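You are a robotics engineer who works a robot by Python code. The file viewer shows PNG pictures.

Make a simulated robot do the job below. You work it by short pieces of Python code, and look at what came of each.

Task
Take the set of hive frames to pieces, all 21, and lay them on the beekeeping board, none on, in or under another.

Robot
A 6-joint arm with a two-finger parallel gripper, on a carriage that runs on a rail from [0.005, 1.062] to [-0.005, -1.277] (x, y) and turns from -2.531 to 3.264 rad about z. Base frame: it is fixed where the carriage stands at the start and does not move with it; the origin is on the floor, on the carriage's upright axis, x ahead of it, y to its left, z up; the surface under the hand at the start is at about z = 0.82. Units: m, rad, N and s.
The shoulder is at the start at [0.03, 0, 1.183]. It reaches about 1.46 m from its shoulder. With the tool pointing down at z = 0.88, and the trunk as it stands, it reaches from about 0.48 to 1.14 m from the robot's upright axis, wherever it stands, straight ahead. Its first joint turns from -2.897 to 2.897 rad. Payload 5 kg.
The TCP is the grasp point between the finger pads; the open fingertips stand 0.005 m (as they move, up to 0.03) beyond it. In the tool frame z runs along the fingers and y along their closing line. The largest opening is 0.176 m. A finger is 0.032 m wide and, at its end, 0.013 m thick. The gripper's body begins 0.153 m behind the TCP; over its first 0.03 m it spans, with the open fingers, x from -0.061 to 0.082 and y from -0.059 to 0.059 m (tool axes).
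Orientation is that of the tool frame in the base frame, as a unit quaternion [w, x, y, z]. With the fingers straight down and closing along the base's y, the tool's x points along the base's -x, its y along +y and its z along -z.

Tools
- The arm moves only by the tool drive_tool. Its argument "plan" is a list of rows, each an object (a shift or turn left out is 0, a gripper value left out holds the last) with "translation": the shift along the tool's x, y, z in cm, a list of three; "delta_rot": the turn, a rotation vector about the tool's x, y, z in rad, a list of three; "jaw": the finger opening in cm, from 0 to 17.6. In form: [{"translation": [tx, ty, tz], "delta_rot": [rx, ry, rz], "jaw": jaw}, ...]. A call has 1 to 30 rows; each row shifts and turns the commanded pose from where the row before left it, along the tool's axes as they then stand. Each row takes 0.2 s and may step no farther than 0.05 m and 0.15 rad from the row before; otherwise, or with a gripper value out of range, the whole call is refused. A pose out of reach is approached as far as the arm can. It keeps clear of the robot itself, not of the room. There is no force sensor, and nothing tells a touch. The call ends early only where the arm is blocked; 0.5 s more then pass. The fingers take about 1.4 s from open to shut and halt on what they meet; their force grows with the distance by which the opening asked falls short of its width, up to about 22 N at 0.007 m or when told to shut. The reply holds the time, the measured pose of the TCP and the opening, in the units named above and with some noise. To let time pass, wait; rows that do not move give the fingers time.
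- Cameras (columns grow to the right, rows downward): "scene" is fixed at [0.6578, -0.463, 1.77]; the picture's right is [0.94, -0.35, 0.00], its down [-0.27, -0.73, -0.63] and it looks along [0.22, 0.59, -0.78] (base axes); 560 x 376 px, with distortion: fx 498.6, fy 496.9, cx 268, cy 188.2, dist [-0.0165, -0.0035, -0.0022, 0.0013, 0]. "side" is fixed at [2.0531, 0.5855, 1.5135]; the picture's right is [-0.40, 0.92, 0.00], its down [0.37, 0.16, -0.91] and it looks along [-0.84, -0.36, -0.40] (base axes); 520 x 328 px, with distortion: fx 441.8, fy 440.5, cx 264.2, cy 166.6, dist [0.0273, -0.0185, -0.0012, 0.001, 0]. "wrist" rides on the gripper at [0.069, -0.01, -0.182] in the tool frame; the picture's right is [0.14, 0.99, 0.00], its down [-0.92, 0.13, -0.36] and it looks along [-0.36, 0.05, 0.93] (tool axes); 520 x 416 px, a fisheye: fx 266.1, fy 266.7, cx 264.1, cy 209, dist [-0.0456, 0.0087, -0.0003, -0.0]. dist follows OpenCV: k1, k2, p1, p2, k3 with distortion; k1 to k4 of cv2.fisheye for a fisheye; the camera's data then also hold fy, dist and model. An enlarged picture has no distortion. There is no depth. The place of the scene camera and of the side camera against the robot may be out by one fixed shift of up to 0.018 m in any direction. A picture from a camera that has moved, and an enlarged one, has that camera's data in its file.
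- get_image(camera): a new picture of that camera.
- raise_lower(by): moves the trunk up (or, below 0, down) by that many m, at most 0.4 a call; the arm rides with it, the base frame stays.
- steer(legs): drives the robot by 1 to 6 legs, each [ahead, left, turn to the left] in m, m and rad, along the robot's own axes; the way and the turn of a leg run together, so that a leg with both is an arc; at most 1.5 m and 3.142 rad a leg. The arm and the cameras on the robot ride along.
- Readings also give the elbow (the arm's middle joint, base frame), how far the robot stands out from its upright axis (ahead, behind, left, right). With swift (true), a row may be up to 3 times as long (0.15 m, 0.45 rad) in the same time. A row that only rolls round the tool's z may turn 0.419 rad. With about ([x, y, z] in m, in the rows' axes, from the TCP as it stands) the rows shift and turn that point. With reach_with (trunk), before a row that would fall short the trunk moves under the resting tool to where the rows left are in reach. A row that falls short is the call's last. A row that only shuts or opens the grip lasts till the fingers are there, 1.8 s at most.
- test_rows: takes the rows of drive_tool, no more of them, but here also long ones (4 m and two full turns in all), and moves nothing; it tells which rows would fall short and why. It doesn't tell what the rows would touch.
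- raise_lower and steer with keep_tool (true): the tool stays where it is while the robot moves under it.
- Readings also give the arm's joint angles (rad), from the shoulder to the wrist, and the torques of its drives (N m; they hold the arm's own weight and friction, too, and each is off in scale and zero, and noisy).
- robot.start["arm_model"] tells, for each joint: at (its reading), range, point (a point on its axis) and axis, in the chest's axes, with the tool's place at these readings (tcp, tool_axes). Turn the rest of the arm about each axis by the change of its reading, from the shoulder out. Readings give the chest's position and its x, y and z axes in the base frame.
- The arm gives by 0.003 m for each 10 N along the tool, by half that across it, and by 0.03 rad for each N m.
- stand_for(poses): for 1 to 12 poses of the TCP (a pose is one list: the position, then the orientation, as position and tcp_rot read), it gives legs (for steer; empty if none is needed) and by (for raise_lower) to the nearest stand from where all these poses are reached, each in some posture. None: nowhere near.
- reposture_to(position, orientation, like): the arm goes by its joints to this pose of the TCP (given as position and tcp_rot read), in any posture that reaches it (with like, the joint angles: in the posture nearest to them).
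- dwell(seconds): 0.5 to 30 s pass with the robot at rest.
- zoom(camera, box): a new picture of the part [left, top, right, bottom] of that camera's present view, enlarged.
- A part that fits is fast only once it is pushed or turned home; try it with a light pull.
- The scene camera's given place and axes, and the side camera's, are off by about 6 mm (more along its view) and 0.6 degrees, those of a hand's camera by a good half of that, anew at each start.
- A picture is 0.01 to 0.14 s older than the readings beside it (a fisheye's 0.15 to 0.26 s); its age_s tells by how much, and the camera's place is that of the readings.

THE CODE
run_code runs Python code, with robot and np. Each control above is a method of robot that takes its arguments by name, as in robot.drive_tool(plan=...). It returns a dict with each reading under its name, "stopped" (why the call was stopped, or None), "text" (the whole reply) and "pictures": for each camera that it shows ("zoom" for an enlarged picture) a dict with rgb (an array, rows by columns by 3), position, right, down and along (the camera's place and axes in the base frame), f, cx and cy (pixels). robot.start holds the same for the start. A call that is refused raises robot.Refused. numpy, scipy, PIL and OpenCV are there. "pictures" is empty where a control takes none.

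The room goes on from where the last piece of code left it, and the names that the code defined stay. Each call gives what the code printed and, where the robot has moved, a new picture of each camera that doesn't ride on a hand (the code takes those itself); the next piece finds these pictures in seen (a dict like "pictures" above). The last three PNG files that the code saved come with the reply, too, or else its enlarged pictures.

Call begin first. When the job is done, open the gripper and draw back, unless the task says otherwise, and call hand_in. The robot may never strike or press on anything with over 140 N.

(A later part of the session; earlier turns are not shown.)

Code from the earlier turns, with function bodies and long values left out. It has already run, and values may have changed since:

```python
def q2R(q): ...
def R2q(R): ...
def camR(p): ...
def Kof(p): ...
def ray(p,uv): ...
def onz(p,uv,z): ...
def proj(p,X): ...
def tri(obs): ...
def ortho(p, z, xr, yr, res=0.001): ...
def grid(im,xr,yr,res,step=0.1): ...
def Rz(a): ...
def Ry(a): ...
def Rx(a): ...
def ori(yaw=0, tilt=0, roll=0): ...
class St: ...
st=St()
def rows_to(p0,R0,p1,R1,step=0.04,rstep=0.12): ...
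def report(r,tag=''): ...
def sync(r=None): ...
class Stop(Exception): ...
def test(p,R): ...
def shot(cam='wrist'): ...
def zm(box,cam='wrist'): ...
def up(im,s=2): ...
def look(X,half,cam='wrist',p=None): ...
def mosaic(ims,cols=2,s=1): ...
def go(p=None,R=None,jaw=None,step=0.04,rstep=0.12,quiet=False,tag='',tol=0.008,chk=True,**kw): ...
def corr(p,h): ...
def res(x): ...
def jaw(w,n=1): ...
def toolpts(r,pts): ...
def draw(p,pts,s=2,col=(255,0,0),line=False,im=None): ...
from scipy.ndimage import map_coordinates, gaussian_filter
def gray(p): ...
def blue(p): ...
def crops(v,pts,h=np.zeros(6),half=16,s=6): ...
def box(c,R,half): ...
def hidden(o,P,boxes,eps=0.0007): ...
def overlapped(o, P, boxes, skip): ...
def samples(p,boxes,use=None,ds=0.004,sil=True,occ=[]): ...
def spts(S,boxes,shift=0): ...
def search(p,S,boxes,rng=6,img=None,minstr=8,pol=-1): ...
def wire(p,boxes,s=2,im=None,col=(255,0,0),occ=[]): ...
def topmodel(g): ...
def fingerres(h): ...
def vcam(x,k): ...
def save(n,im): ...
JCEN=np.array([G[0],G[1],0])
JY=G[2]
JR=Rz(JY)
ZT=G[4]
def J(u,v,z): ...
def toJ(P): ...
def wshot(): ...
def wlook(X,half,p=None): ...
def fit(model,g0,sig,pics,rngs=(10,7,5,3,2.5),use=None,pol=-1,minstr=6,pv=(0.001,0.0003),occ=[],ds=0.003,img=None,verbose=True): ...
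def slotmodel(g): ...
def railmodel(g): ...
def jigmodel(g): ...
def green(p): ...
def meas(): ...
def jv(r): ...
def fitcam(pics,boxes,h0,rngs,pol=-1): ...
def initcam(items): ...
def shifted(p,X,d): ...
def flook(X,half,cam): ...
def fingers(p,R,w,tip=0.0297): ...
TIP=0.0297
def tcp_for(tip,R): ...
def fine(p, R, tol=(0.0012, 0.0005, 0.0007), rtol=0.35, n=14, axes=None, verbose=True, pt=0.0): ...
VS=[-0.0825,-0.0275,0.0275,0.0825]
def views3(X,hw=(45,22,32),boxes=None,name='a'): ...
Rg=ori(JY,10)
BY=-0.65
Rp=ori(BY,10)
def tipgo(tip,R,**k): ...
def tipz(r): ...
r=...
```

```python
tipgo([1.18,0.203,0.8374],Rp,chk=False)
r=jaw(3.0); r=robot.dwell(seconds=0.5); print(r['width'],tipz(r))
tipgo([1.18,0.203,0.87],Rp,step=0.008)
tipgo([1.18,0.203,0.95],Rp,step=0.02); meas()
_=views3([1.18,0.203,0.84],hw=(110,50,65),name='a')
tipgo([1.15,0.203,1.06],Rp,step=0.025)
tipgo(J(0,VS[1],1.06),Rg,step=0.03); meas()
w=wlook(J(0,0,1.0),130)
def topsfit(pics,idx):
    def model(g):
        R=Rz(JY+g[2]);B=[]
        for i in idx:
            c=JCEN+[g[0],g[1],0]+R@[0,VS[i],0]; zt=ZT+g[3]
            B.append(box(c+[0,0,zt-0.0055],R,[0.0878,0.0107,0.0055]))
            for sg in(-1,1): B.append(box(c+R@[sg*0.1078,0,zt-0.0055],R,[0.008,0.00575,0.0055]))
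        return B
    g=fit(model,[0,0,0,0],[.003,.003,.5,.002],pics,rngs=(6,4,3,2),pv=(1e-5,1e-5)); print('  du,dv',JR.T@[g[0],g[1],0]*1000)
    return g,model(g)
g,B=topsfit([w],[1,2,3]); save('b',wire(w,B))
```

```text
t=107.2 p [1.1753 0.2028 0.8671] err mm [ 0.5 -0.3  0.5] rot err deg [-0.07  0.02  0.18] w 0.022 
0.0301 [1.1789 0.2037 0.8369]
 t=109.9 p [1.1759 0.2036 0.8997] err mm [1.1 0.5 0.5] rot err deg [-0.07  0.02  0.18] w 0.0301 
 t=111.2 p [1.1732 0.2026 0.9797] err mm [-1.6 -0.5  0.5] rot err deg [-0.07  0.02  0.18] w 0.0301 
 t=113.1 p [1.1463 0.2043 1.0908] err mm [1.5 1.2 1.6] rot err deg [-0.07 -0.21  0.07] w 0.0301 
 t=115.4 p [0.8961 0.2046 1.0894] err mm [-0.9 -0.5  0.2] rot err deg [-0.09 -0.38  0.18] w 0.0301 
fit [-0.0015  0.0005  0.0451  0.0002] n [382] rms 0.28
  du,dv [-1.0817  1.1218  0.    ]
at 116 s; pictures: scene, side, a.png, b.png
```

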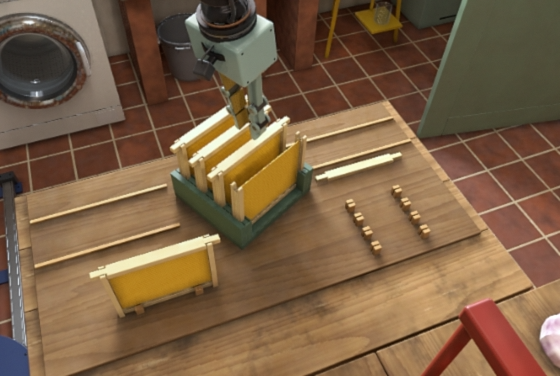

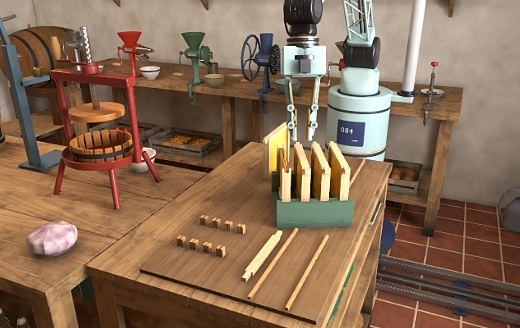

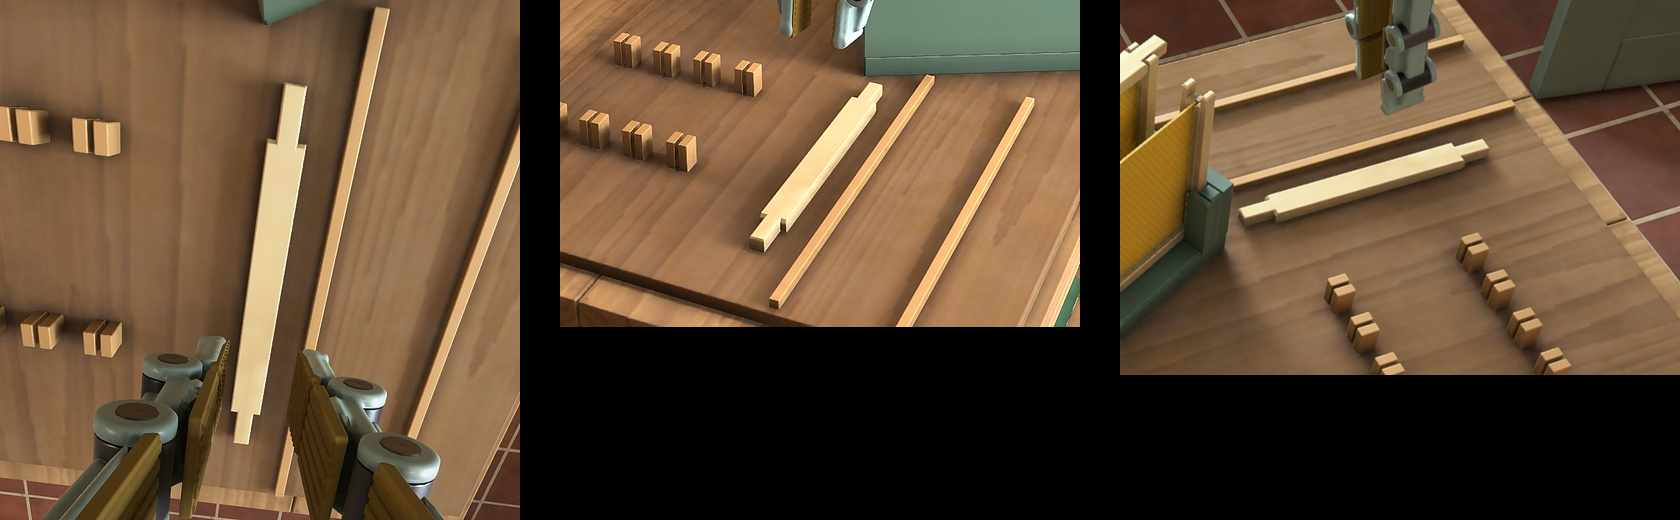

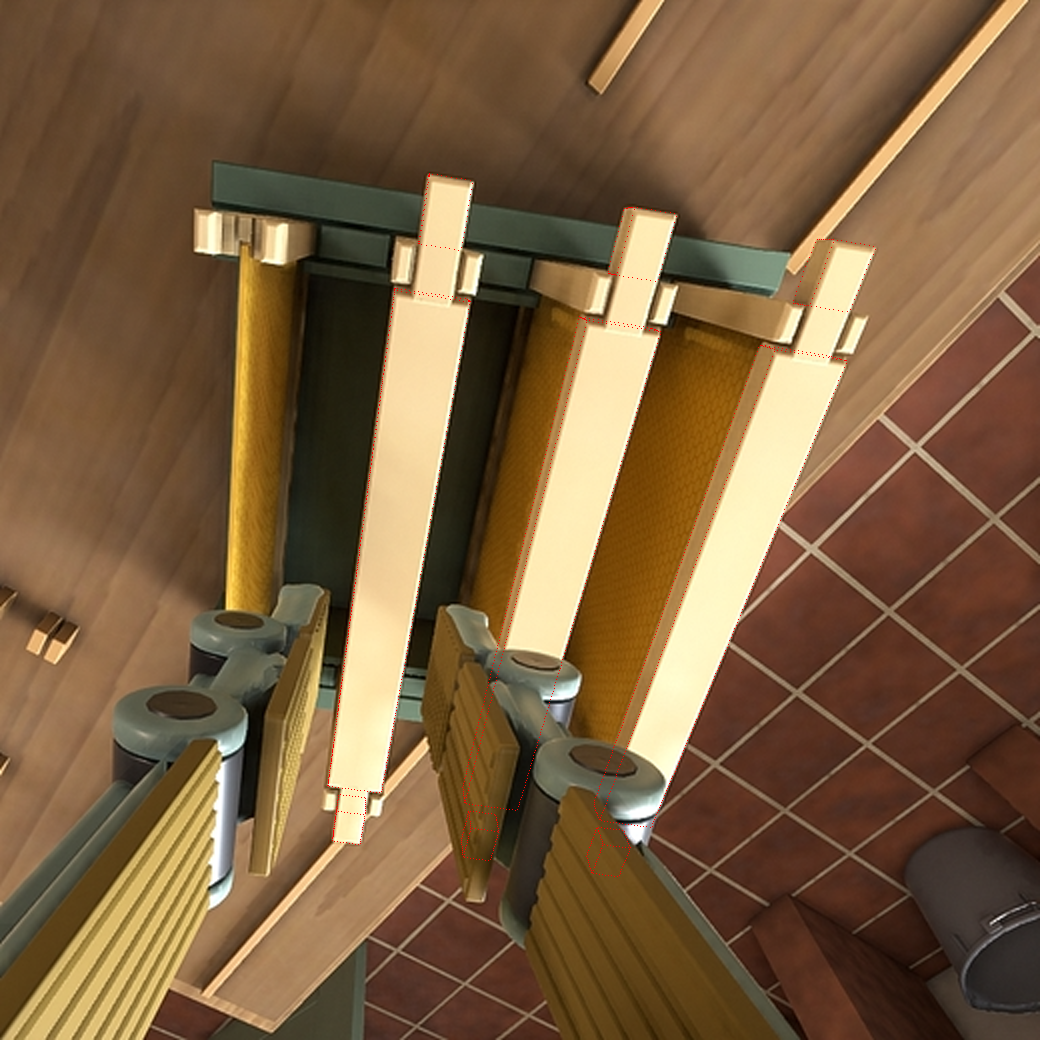

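```python
def touchdown(xy,R,z0,zmin,step=0.0012,lag=0.0017):
    z=z0
    while z>=zmin-1e-6:
        tipgo([xy[0],xy[1],z],R,quiet=True,chk=False); p,Rm,r=meas(); t=tipz(r)
        if t[2]-z>lag:
            z2=z-step*0.7; tipgo([xy[0],xy[1],z2],R,quiet=True,chk=False); p,Rm,r2=meas()
            if abs(tipz(r2)[2]-t[2])<0.0004 and tipz(r2)[2]-z2>lag:
                print('  touch at',tipz(r2),r2['joint torques']); tipgo([xy[0],xy[1],t[2]-0.0004],R,quiet=True,chk=False); return t[2]
            z=z2
        z-=step
    print('  no touch down to',tipz(r)); return None
def pick_top(i,rest):
    jaw(3.6)
    tipgo(J(0,VS[i],1.055),Rg,step=0.03); meas()
    w=wlook(J(0,VS[i],1.0),120); g,B=topsfit([w],rest)
    off=np.array([g[0],g[1],0])
    if np.linalg.norm(off)>0.004: raise Stop('offset')
    fine(tcp_for(J(0,VS[i],1.022)+off,Rg),Rg,tol=(0.002,0.001,0.002))
    fine(tcp_for(J(0,VS[i],1.0042)+off,Rg),Rg)
    jaw(0); p,R,r=meas(); print('  grip',r['width'])
    if abs(r['width']-0.022)>0.002: raise Stop('width')
    go(st.p+[0,0,0.015],step=0.003); go(st.p+[0,0,0.04],step=0.012)
    views3(J(0,VS[i],1.0),hw=(110,50,65),name='a')
def place_top(x,y):
    tipgo([1.15,y,1.055],Rp,step=0.025)
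    tipgo([x,y,0.95],Rp,step=0.02)
    tipgo([x,y,0.862],Rp,step=0.015)
    fine(tcp_for([x,y,0.848],Rp),Rp,tol=(0.003,0.001,0.0015))
    touchdown((x,y),Rp,0.840,0.833)
    jaw(3.0); meas()
    tipgo([x,y,0.87],Rp,step=0.008)
    tipgo([x,y,0.95],Rp,step=0.02); meas()
    views3([x,y,0.84],hw=(110,50,65),name='b')
    tipgo([1.14,y,1.06],Rp,step=0.025)
pick_top(1,[1,2,3])
place_top(1.175,0.157)
```

```text
t=117.1 p [0.8964 0.2035 1.0843] err mm [-0.6 -1.6  0.1] rot err deg [0.07 0.01 0.1 ] w 0.036 
fit [-0.0015 -0.0005  0.0439 -0.0018] n [374] rms 0.33
  du,dv [-1.5576  0.2482  0.    ]
  fine n=1 err [ 0.3  0.5 -0.6] [0.07 0.01 0.1 ] w 0.036
  fine n=2 err [-0.4 -0.1  0.1] [0.07 0.01 0.1 ] w 0.036
  grip 0.022
 t=126.7 p [0.893  0.2038 1.0485] err mm [-2.4 -0.8  0.1] rot err deg [0.07 0.01 0.1 ] w 0.022 
 t=128.0 p [0.8935 0.2039 1.087 ] err mm [-1.9 -0.7 -1.4] rot err deg [0.04 0.12 0.1 ] w 0.022 
 t=130.7 p [1.1409 0.1555 1.0841] err mm [-3.9 -1.6 -0.1] rot err deg [ 0.3   0.13 -0.13] w 0.022 
 t=132.5 p [1.1675 0.1565 0.9787] err mm [-2.3 -0.6 -0.5] rot err deg [ 0.17  0.01 -0.03] w 0.022 
 t=134.9 p [1.1691 0.1567 0.8929] err mm [-0.7 -0.4  1.7] rot err deg [ 0.17  0.01 -0.03] w 0.022 
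  fine n=1 err [-0.4 -0.6  0.5] [ 0.17  0.01 -0.03] w 0.022
  no touch down to [1.1752 0.1566 0.8355]
 t=146.3 p [1.1707 0.1545 0.8992] err mm [ 0.9 -2.6 -0. ] rot err deg [-0.03  0.13 -0.27] w 0.0298 
 t=147.5 p [1.1712 0.1557 0.9795] err mm [ 1.4 -1.4  0.3] rot err deg [-0.03  0.13 -0.27] w 0.0298 
 t=149.4 p [1.1359 0.1554 1.0894] err mm [ 1.1 -1.7  0.2] rot err deg [ 0.07 -0.1  -0.15] w 0.0298
at 149 s; pictures: scene, side, a.png, b.png
```

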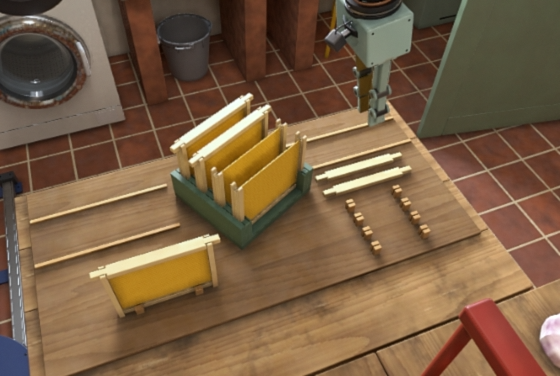

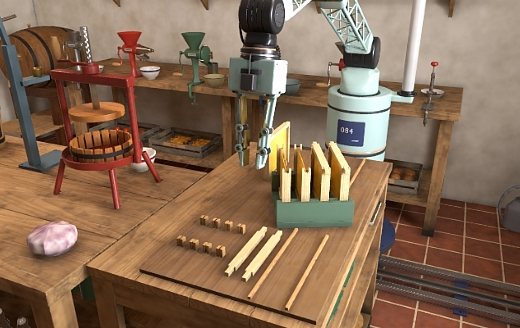

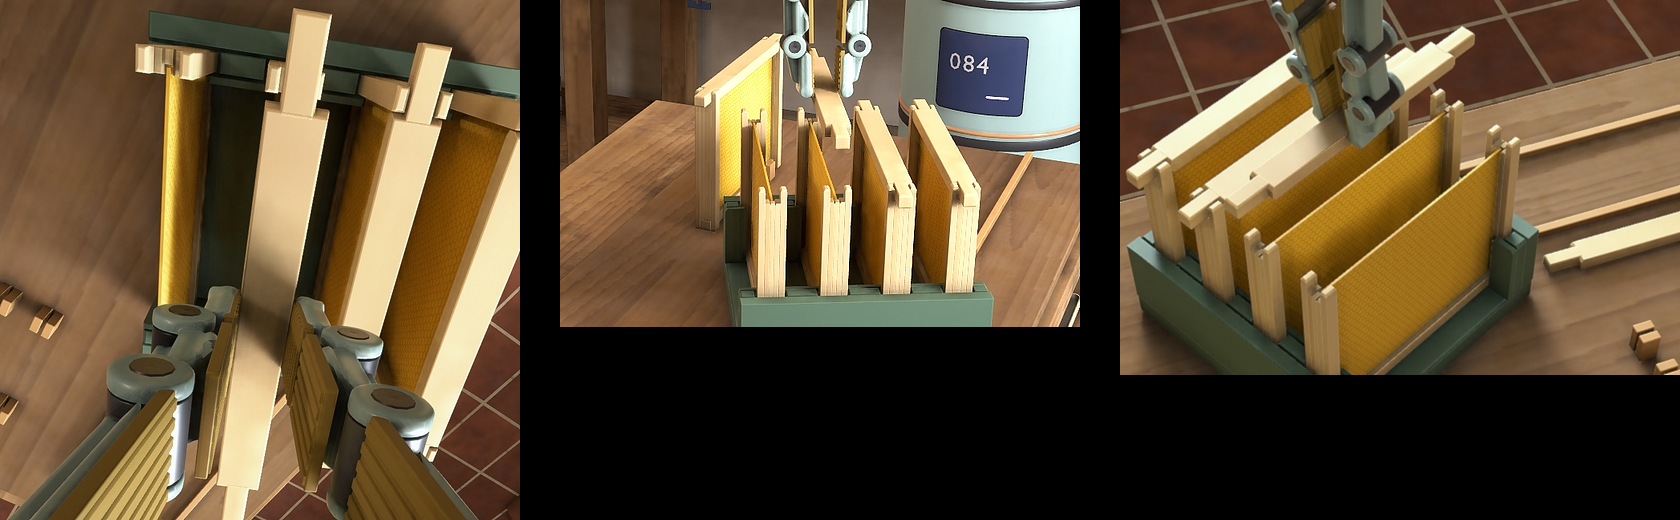

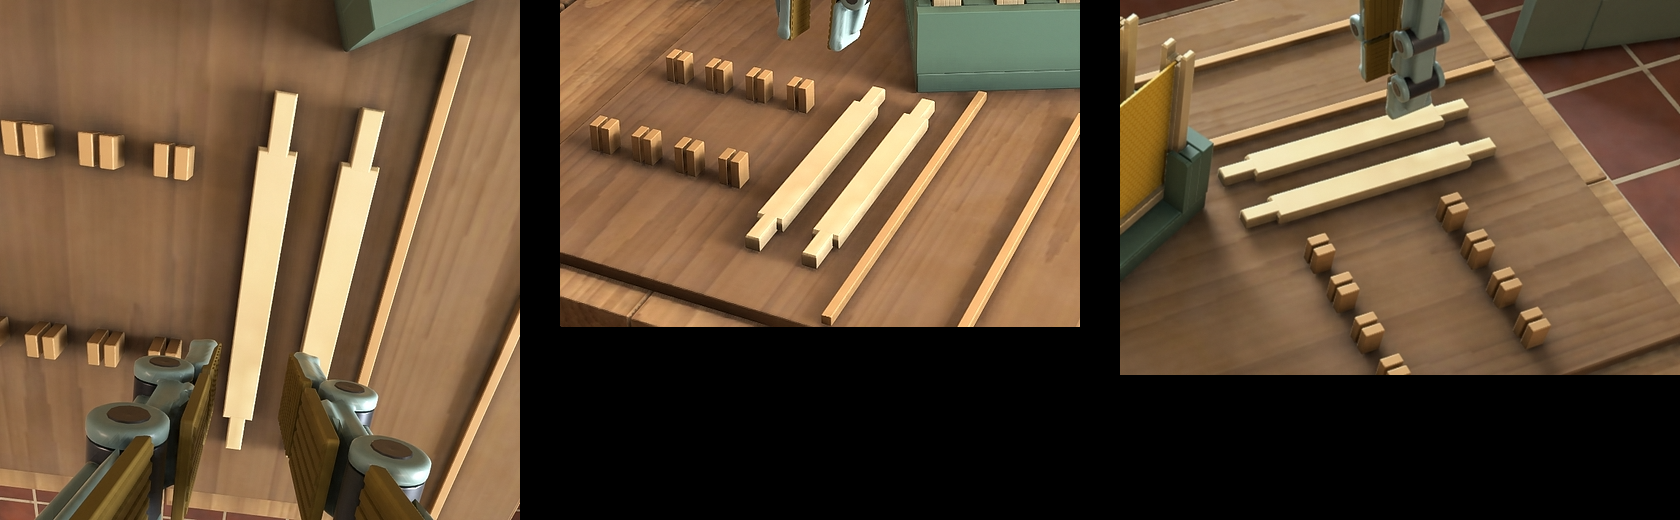

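```python
tipgo(J(0,VS[2],1.06),Rg,step=0.03)
pick_top(2,[2,3])
place_top(1.17,0.284)
tipgo(J(0,VS[3],1.06),Rg,step=0.03)
pick_top(3,[3])
place_top(1.16,0.366)
```

```text
t=151.9 p [0.8724 0.2543 1.0906] err mm [-0.7 -0.3  1.4] rot err deg [-0.31 -0.31 -0.17] w 0.0298 
 t=153.1 p [0.8722 0.2547 1.086 ] err mm [-0.9  0.1  1.8] rot err deg [-0.1   0.33 -0.16] w 0.0362 
fit [-0.0005  0.0008  0.0699  0.0004] n [263] rms 0.32
  du,dv [-0.1083  0.9323  0.    ]
  fine n=1 err [ 0.   0.6 -0.7] [ 0.08 -0.1   0.2 ] w 0.0362
  fine n=4 err [-0.   0.4  0.2] [ 0.08 -0.1   0.2 ] w 0.0362
  grip 0.022
 t=164.4 p [0.8713 0.2568 1.0501] err mm [-1.3  1.4  1.7] rot err deg [ 0.08 -0.1   0.2 ] w 0.022 
 t=165.6 p [0.8704 0.2554 1.0884] err mm [-2.2 -0.  -0. ] rot err deg [ 0.19 -0.08  0.21] w 0.022 
 t=168.2 p [1.1447 0.2831 1.0862] err mm [-0.1 -1.   2. ] rot err deg [-0.18  0.47  0.06] w 0.022 
 t=169.8 p [1.1653 0.2831 0.9787] err mm [ 0.5 -1.  -0.5] rot err deg [ 0.16 -0.21  0.09] w 0.022 
 t=171.4 p [1.1625 0.2829 0.8925] err mm [-2.3 -1.2  1.3] rot err deg [ 0.16 -0.21  0.09] w 0.022 
  fine n=1 err [ 0.3 -0.2  0.4] [ 0.16 -0.21  0.09] w 0.022
  no touch down to [1.1705 0.2836 0.8357]
 t=182.4 p [1.1662 0.2824 0.8961] err mm [ 1.4 -1.7 -3.1] rot err deg [ 0.16 -0.1   0.09] w 0.0298 
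 t=183.6 p [1.1648 0.2834 0.9781] err mm [-0.  -0.7 -1.1] rot err deg [ 0.16 -0.21  0.09] w 0.0298 
 t=185.5 p [1.1348 0.2853 1.0886] err mm [-0.   1.2 -0.6] rot err deg [-0.06 -0.1   0.07] w 0.0298 
 t=188.2 p [0.8479 0.3013 1.0905] err mm [-1.4 -2.9  1.3] rot err deg [ 0.01 -0.24 -0.03] w 0.0298 
 t=189.5 p [0.8482 0.3032 1.0841] err mm [-1.1 -1.  -0.1] rot err deg [ 0.01 -0.24 -0.03] w 0.0357 
fit [-0.0012  0.0001  0.2047  0.0022] n [150] rms 0.39
  du,dv [-1.0612  0.5736  0.    ]
  fine n=1 err [-0.7 -0.8  0.2] [ 0.01 -0.24 -0.03] w 0.0357
  fine: not settled
  fine n=13 err [-0.7 -0.2  1.5] [ 0.08  0.01 -0.02] w 0.0357
  grip 0.0224
 t=209.7 p [0.8494 0.3041 1.0501] err mm [ 1.3 -0.2  1.7] rot err deg [ 0.08  0.02 -0.15] w 0.0224 
 t=211.0 p [0.8471 0.3035 1.0881] err mm [-1.  -0.8 -0.3] rot err deg [ 0.19  0.04 -0.01] w 0.0224 
 t=214.2 p [1.1457 0.3648 1.083 ] err mm [ 0.9 -1.3 -1.2] rot err deg [0.05 0.02 0.08] w 0.0224 
 t=215.8 p [1.1531 0.364  0.9808] err mm [-1.7 -2.1  1.6] rot err deg [ 0.16 -0.1   0.09] w 0.0224 
 t=217.3 p [1.1537 0.3627 0.8906] err mm [-1.1 -3.4 -0.6] rot err deg [ 0.16 -0.1   0.09] w 0.0224 
  fine n=2 err [ 1.9 -0.6  0.7] [0.16 0.01 0.09] w 0.0224
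  touch at [1.1622 0.3663 0.8366] [-1.98, -66.04, 0.28, -21.71, 0.37, -0.79, 0.3]
 t=231.1 p [1.1584 0.366  0.8976] err mm [ 3.6 -0.1 -1.6] rot err deg [ 0.16 -0.1   0.09] w 0.0302 
 t=232.3 p [1.1578 0.365  0.9786] err mm [ 3.  -1.1 -0.6] rot err deg [ 0.16 -0.1   0.09] w 0.0302 
 t=234.2 p [1.1364 0.3642 1.0875] err mm [ 1.6 -1.9 -1.7] rot err deg [ 0.17 -0.1  -0.03] w 0.0302
at 234 s; pictures: scene, side, a.png, b.png
```

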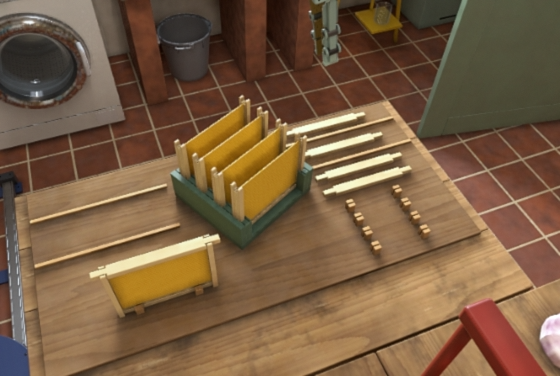

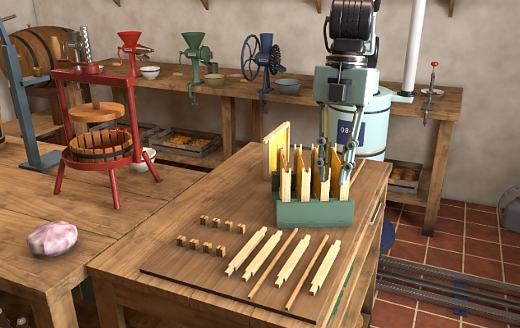

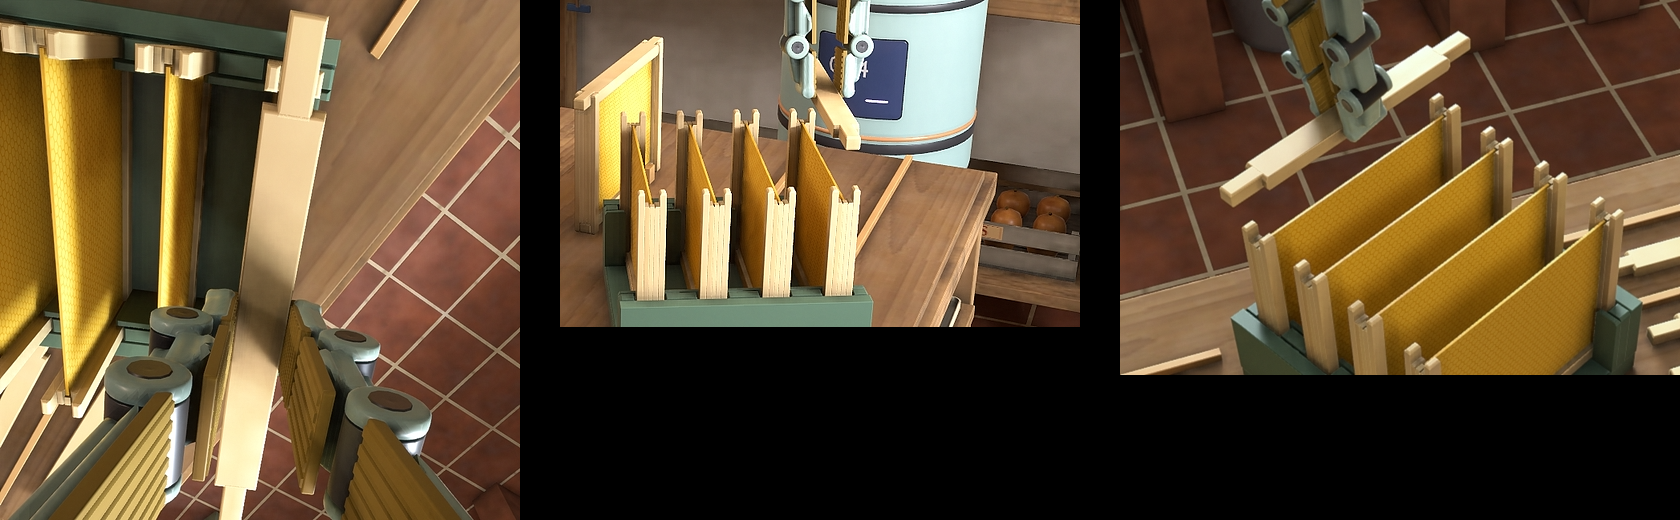

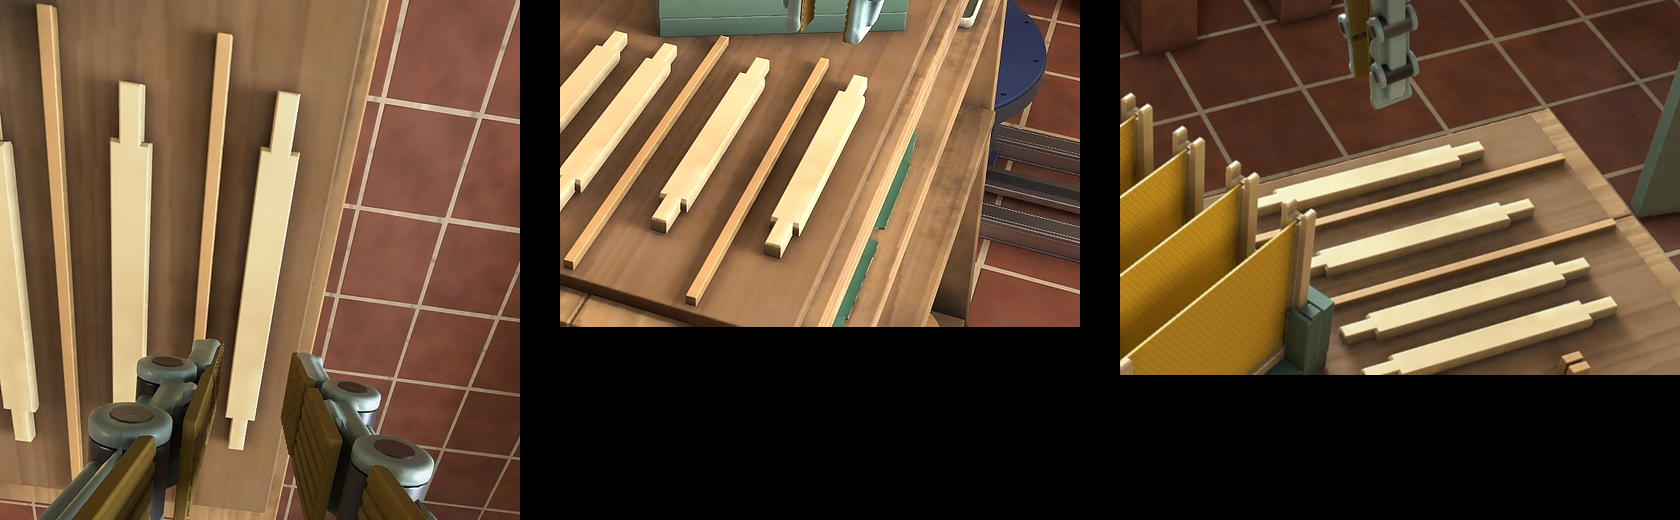

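```python
TS=20
Rs=ori(BY,TS); Rsg=ori(JY,TS)
jaw(6)
tipgo([1.14,0.1,1.06],Rs,step=0.03)
SL=[]
for y in [0.1,-0.02]:
    tipgo([1.16,y,0.99],Rs,step=0.02); fine(tcp_for([1.16,y,0.99],Rs),Rs,tol=(.003,.003,.003))
    p=shot()
    SL+=[wlook([1.16,0.04,0.85],75,p),wlook([1.10,y,0.858],22,p),wlook([1.22,y,0.858],22,p)]
gs2=fit(slotmodel,[1.1606,0.0402,-0.68,0.12,0.04,0.016,0.008,0.003,0.858,0.833],[.003,.003,.5,.0005,.0003,.001,.0005,.0005,.003,.003],[SL[0],SL[3]],rngs=(8,5,3,2))
save('a',mosaic([wire(q,slotmodel(gs2),1) for q in SL],3))
```

```text
t=237.2 p [1.131  0.1013 1.0877] err mm [ 1.2  1.2 -0.2] rot err deg [0.19 0.19 0.22] w 0.06 
 t=238.5 p [1.1506 0.1003 1.019 ] err mm [0.8 0.2 1.1] rot err deg [-0.01  0.19  0.07] w 0.06 
  fine n=0 err [0.8 0.1 1.4] [-0.01  0.08  0.07] w 0.06
 t=240.6 p [ 1.1511 -0.0213  1.0178] err mm [ 1.3 -1.4 -0.1] rot err deg [0.19 0.19 0.22] w 0.06 
  fine n=0 err [ 1.3 -1.7 -0.2] [-0.01  0.08  0.07] w 0.06
fit [ 1.1603  0.0412 -0.6811  0.1194  0.0398  0.0154  0.0076  0.0032  0.8574  0.8333] n [312, 261] rms 0.33
at 241 s; pictures: scene, side, a.png
```

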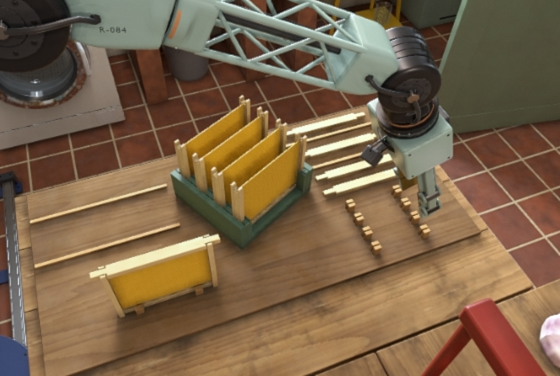

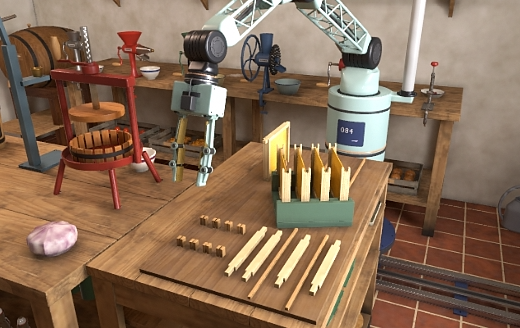

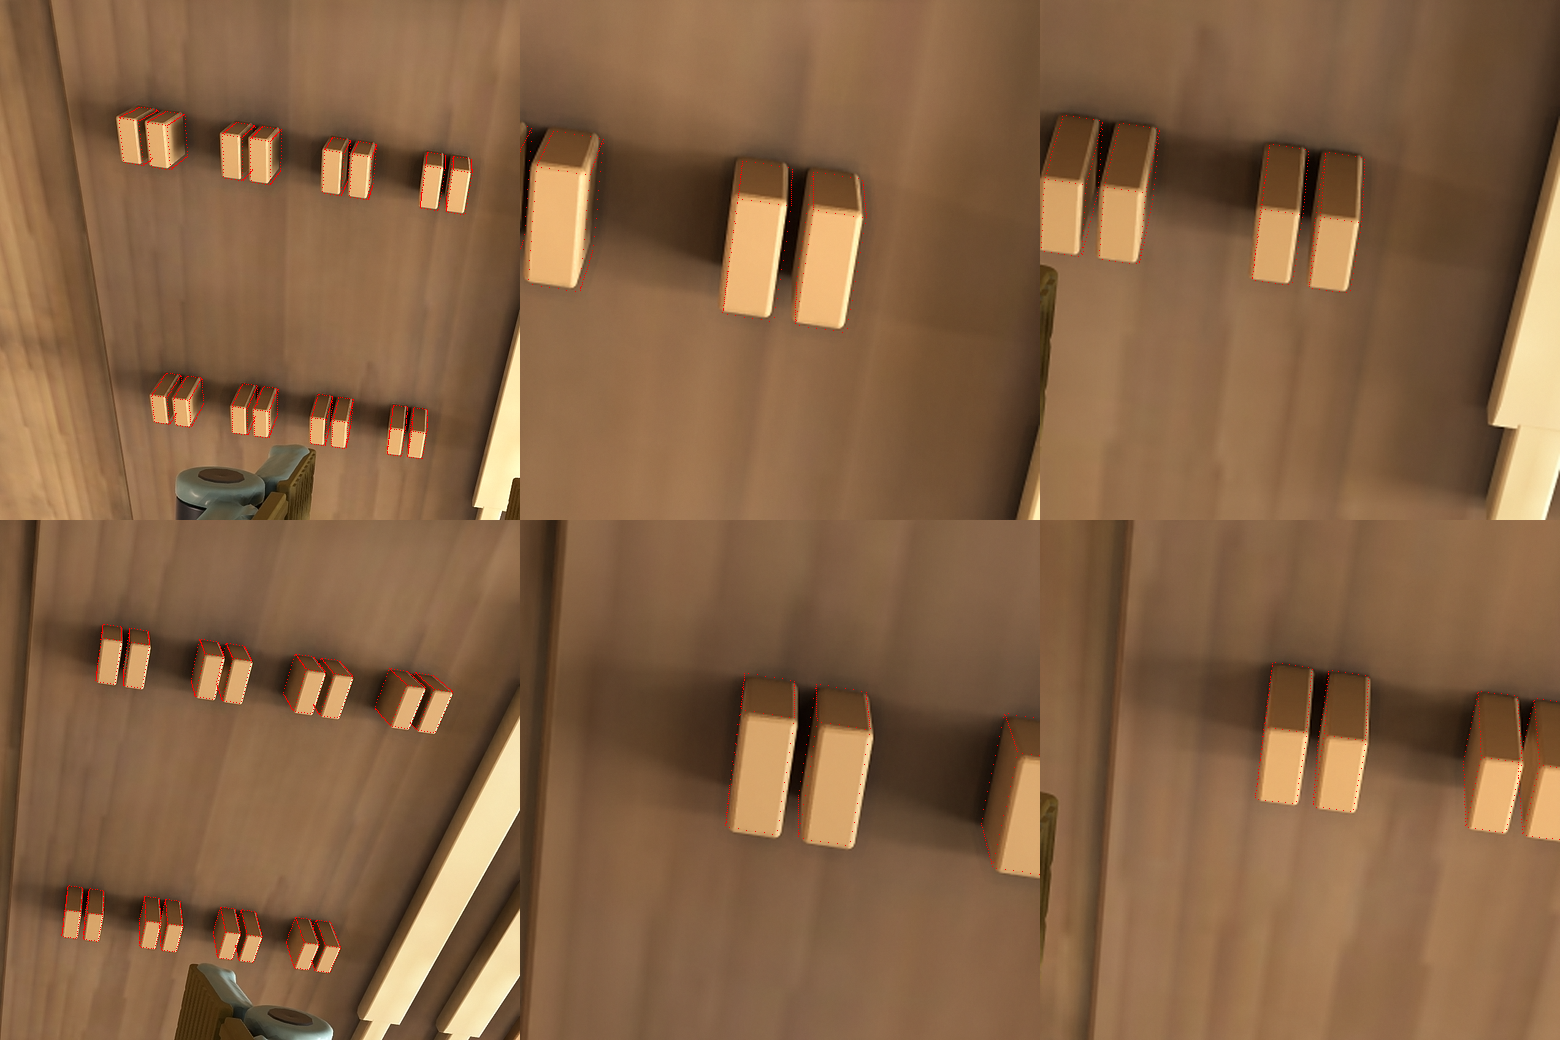

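```python
tipgo([1.12,0.0,1.07],Rs,step=0.03)
tipgo(J(0,VS[0],1.06),Rsg,step=0.03); meas()
def sidemodel(g,idx=(0,1,2,3),ends=(-1,1),sheets=()):
    du,dv,dyaw,uo,t,w,zt,zs,pw=g[:9];B=[];R=Rz(JY+dyaw)
    def P(u,v,z): return JCEN+JR@[du,dv,0]+R@[u,v,0]+[0,0,z]
    for i in idx:
        for e in ends:
            B.append(box(P(e*uo,VS[i],(zs+0.9115)/2),R,[t/2,w/2,(zs-0.9115)/2]))
            for sv in(-1,1): B.append(box(P(e*uo,VS[i]+sv*(w-pw)/2,(zs+zt)/2),R,[t/2,pw/2,(zt-zs)/2]))
    for i in sheets: B.append(box(P(0,VS[i],(zs+0.858)/2),R,[0.091,0.001,(zs-0.858)/2]))
    return B
gsb=[0,0,0,0.094,0.009,0.025,1.0108,0.9998,0.006]
p=shot(); w1=wlook(J(0,0,1.0),130,p); w2=wlook(J(-0.094,VS[0],1.0),25,p)
a=flook(J(0,0,0.96),42,'side'); b=flook(J(0,-0.03,0.95),62,'scene')
B=sidemodel(gsb,sheets=(0,1,2,3))
save('a',mosaic([wire(q,B,2) for q in (w1,w2,a,b)]))
```

```text
t=242.3 p [1.1122 0.0013 1.0991] err mm [2.4 1.2 1.2] rot err deg [-0.13 -0.04  0.05] w 0.06 
 t=244.7 p [0.9167 0.1534 1.0882] err mm [0.4 0.1 0.3] rot err deg [ 0.06 -0.07  0.04] w 0.06
at 245 s; pictures: scene, side, a.png
```

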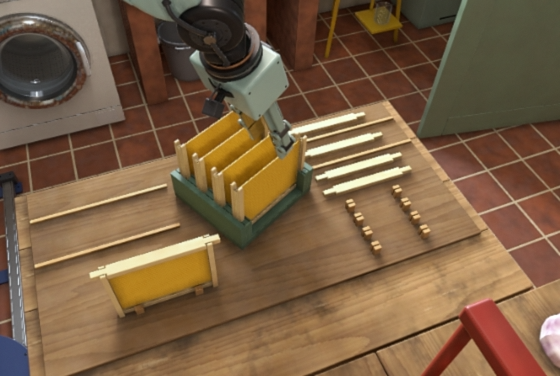

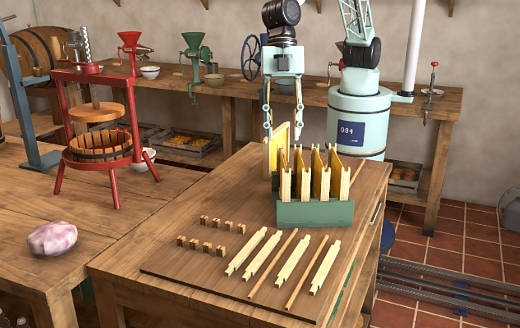

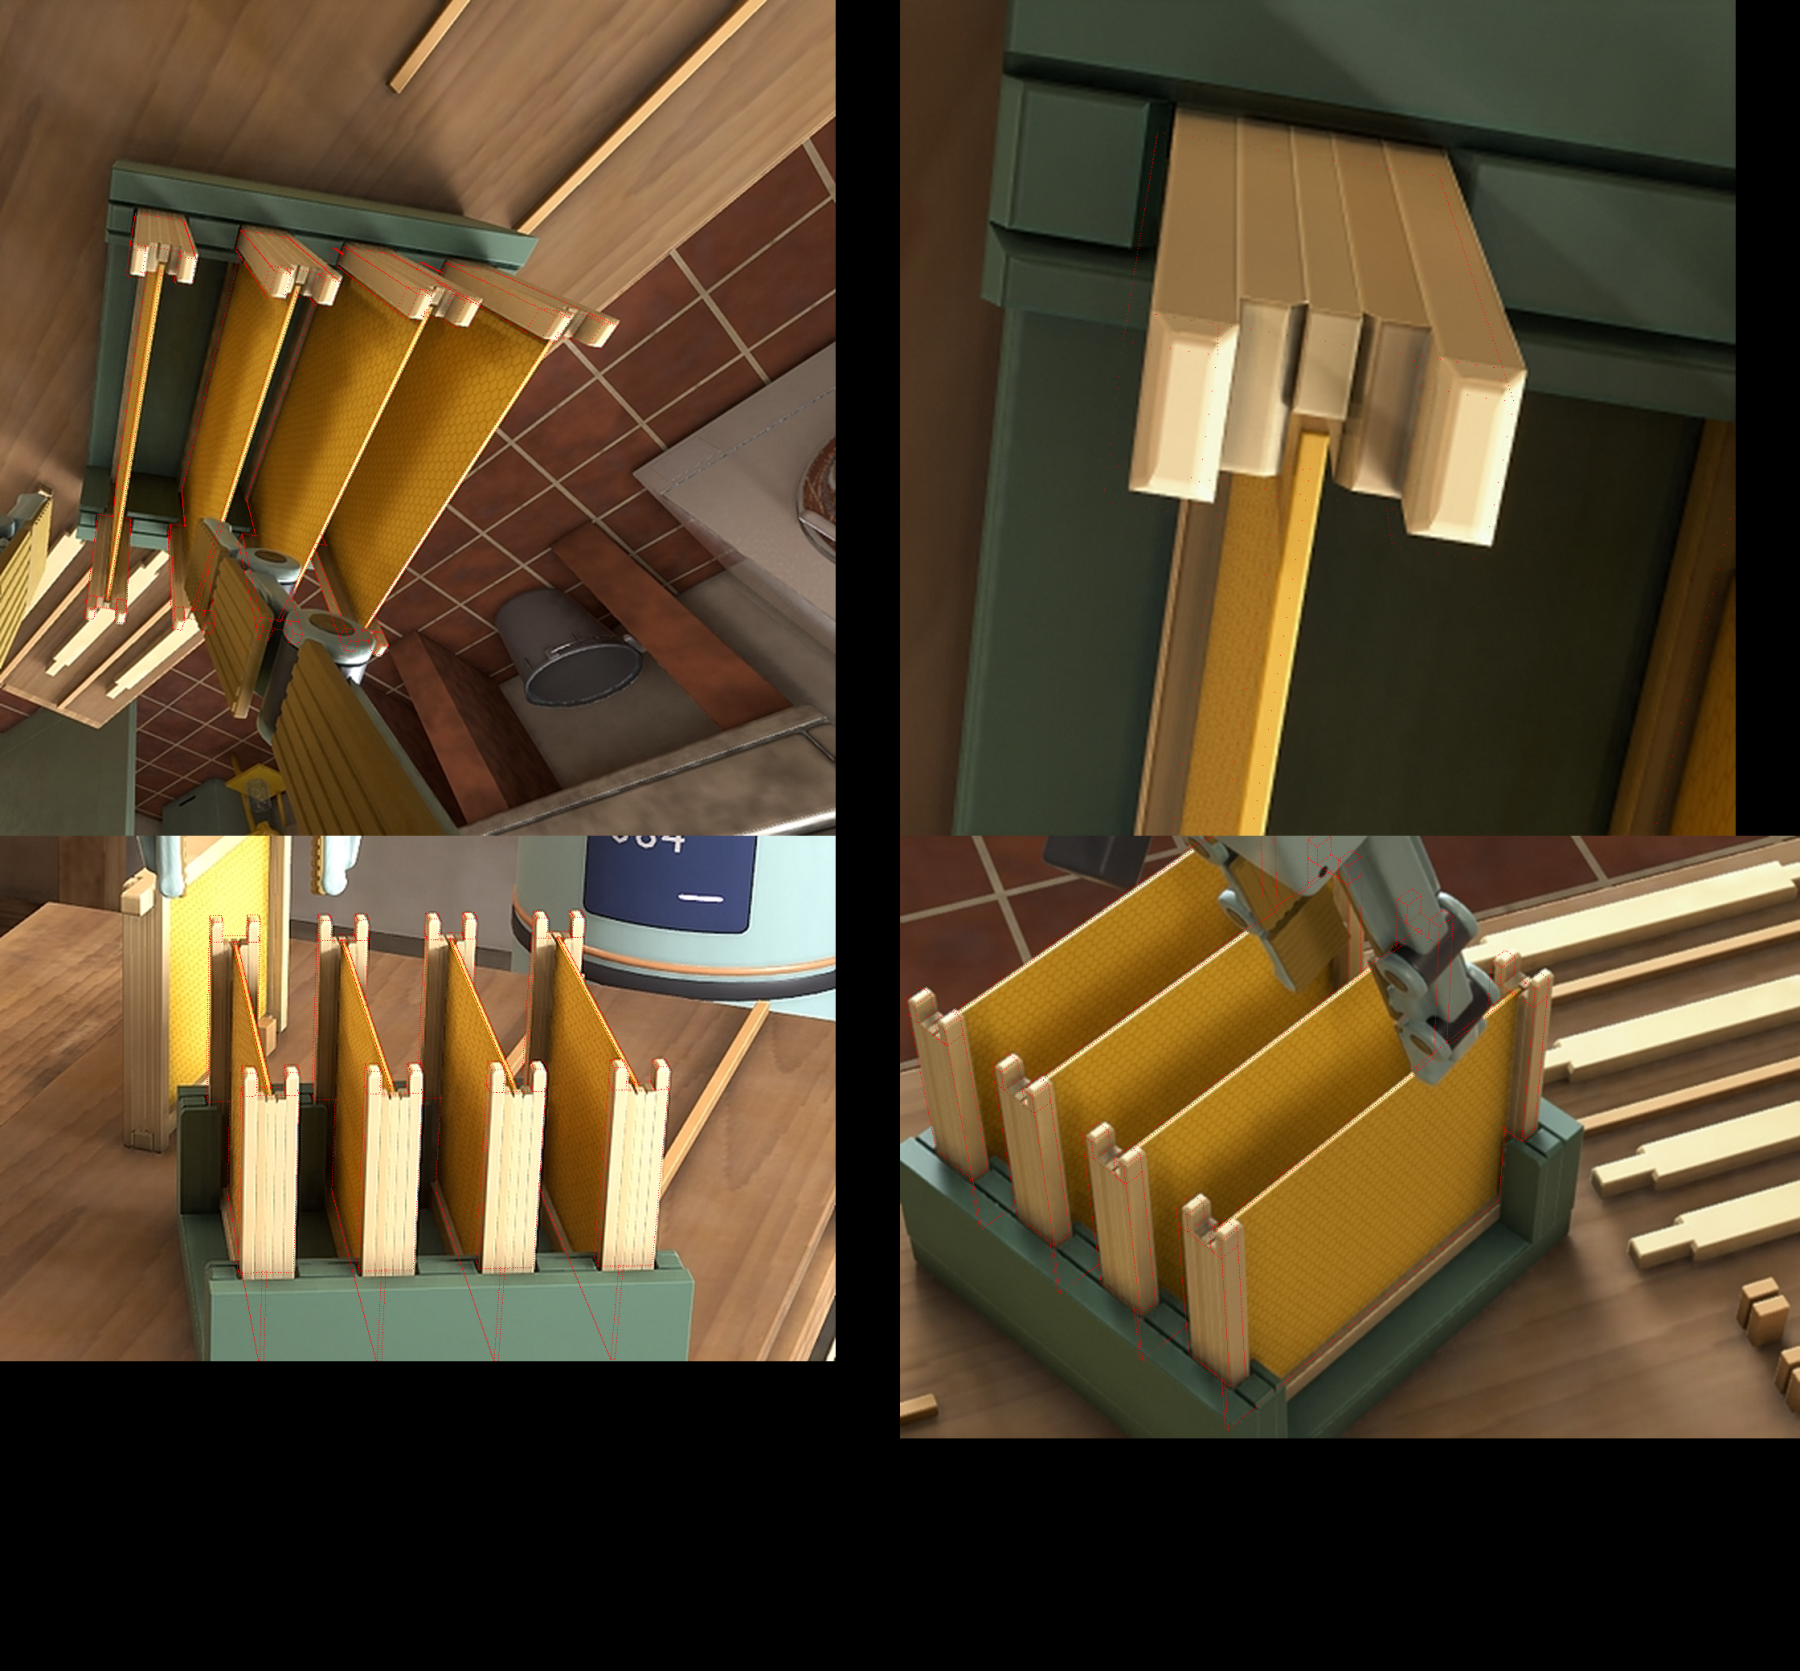

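```python
gsb=fit(lambda g:sidemodel(g,ends=(-1,)),[0,0.0007,0,0.094,0.009,0.024,1.0108,0.9998,0.006],[.002,.002,.2,1e-5,.001,.001,.002,.002,.001],[w1],rngs=(4,3,2),pol=0,pv=(1e-5,1e-5))
def sheet_off(i):
    # lateral place of the sheet's bright top edge, near and far of the fingers
    p=shot(); out=[]
    w=wlook(J(-0.03,VS[i],1.0),55,p)
    g=w['rgb'].astype(float); y=gaussian_filter(g[...,0]+g[...,1],0.6)
    vs=np.arange(-0.004,0.00401,0.00005)
    for ur in [(-0.082,-0.05),(-0.05,-0.02),(-0.02,0.02)]:
        U,V=np.meshgrid(np.linspace(*ur,30),vs); P=np.array([J(u,VS[i]+v,0.9998) for u,v in zip(U.ravel(),V.ravel())])
        uv=proj(w,P); pr=map_coordinates(y,[uv[:,1],uv[:,0]],order=1).reshape(U.shape).mean(1)
        d=np.gradient(pr); out.append((vs[d.argmax()],vs[d.argmin()]))
    return np.array(out),w
jaw(2.0)
fine(tcp_for(J(0,VS[0]+0.0007,1.02),Rsg),Rsg,tol=(0.002,0.001,0.002),rtol=0.25)
o,w=sheet_off(0); print(o*1000); save('a',w['rgb'])
```

```text
fit [-0.0013  0.0004 -0.0849  0.094   0.0101  0.0241  1.0103  0.9997  0.0056] n [310] rms 0.25
  fine n=1 err [0.1 0.1 0.2] [0.12 0.17 0.07] w 0.0201
[[1.6  3.4 ]
 [1.65 3.4 ]
 [1.65 3.45]]
at 250 s; pictures: scene, side, a.png
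```

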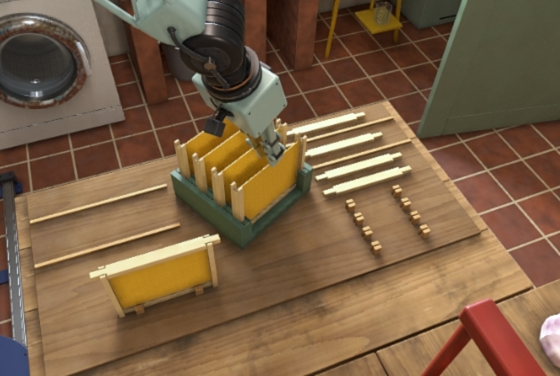

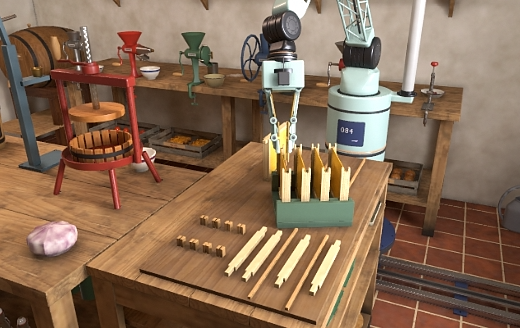

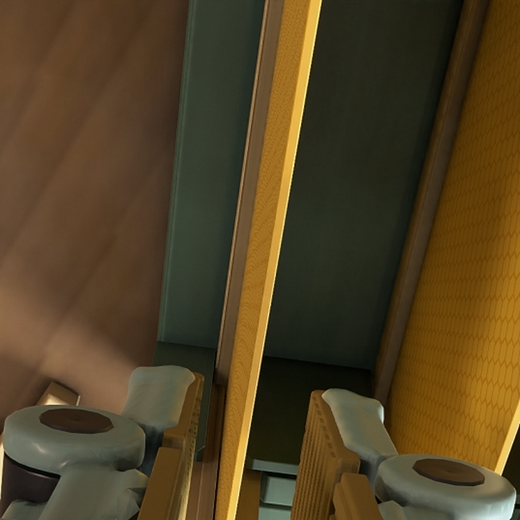

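```python
for k in range(3):
    p,R,r=meas(); q=shot()
    print(p,R.T@(q['position']-p),(camR(q)@R).ravel())
w=wlook(J(-0.03,VS[0],1.0),55)
pts=[[x,y*0.01,0.0297] for x in(-0.016,0.016) for y in (-1,1)]
im=draw(w,toolpts(r,pts),3)
im=draw(w,[J(u,VS[0]+0.0007,0.9998) for u in np.arange(-0.09,0.03,0.005)],3,col=(0,0,255),im=im)
save('a',im); print(sheet_off(0)[0]*1000); print({k:v for k,v in w.items() if k not in('rgb','r')})
```

```text
[0.916  0.1541 1.0481] [ 0.0691 -0.0098 -0.1818] [ 0.1393  0.9902 -0.001  -0.9228  0.1294 -0.3629 -0.3594  0.0514  0.9318]
[0.916  0.1541 1.0481] [ 0.0691 -0.0098 -0.1818] [ 0.1393  0.9902 -0.001  -0.9228  0.1294 -0.3629 -0.3593  0.0514  0.9318]
[0.916  0.1541 1.0481] [ 0.0691 -0.0098 -0.1818] [ 0.1393  0.9902 -0.001  -0.9228  0.1294 -0.3629 -0.3594  0.0514  0.9318]
[[1.65 3.45]
 [1.7  3.45]
 [1.7  3.5 ]]
{'position': array([0.8075, 0.0918, 1.1962]), 'right': array([-0.5438,  0.8379, -0.0476]), 'down': array([0.6161, 0.4371, 0.6553]), 'along': array([ 0.5698,  0.327 , -0.7539]), 'f': 1148.7, 'cx': 235.7, 'cy': 528.5, 'age_s': 0.219}
at 251 s; pictures: scene, side, a.png
```

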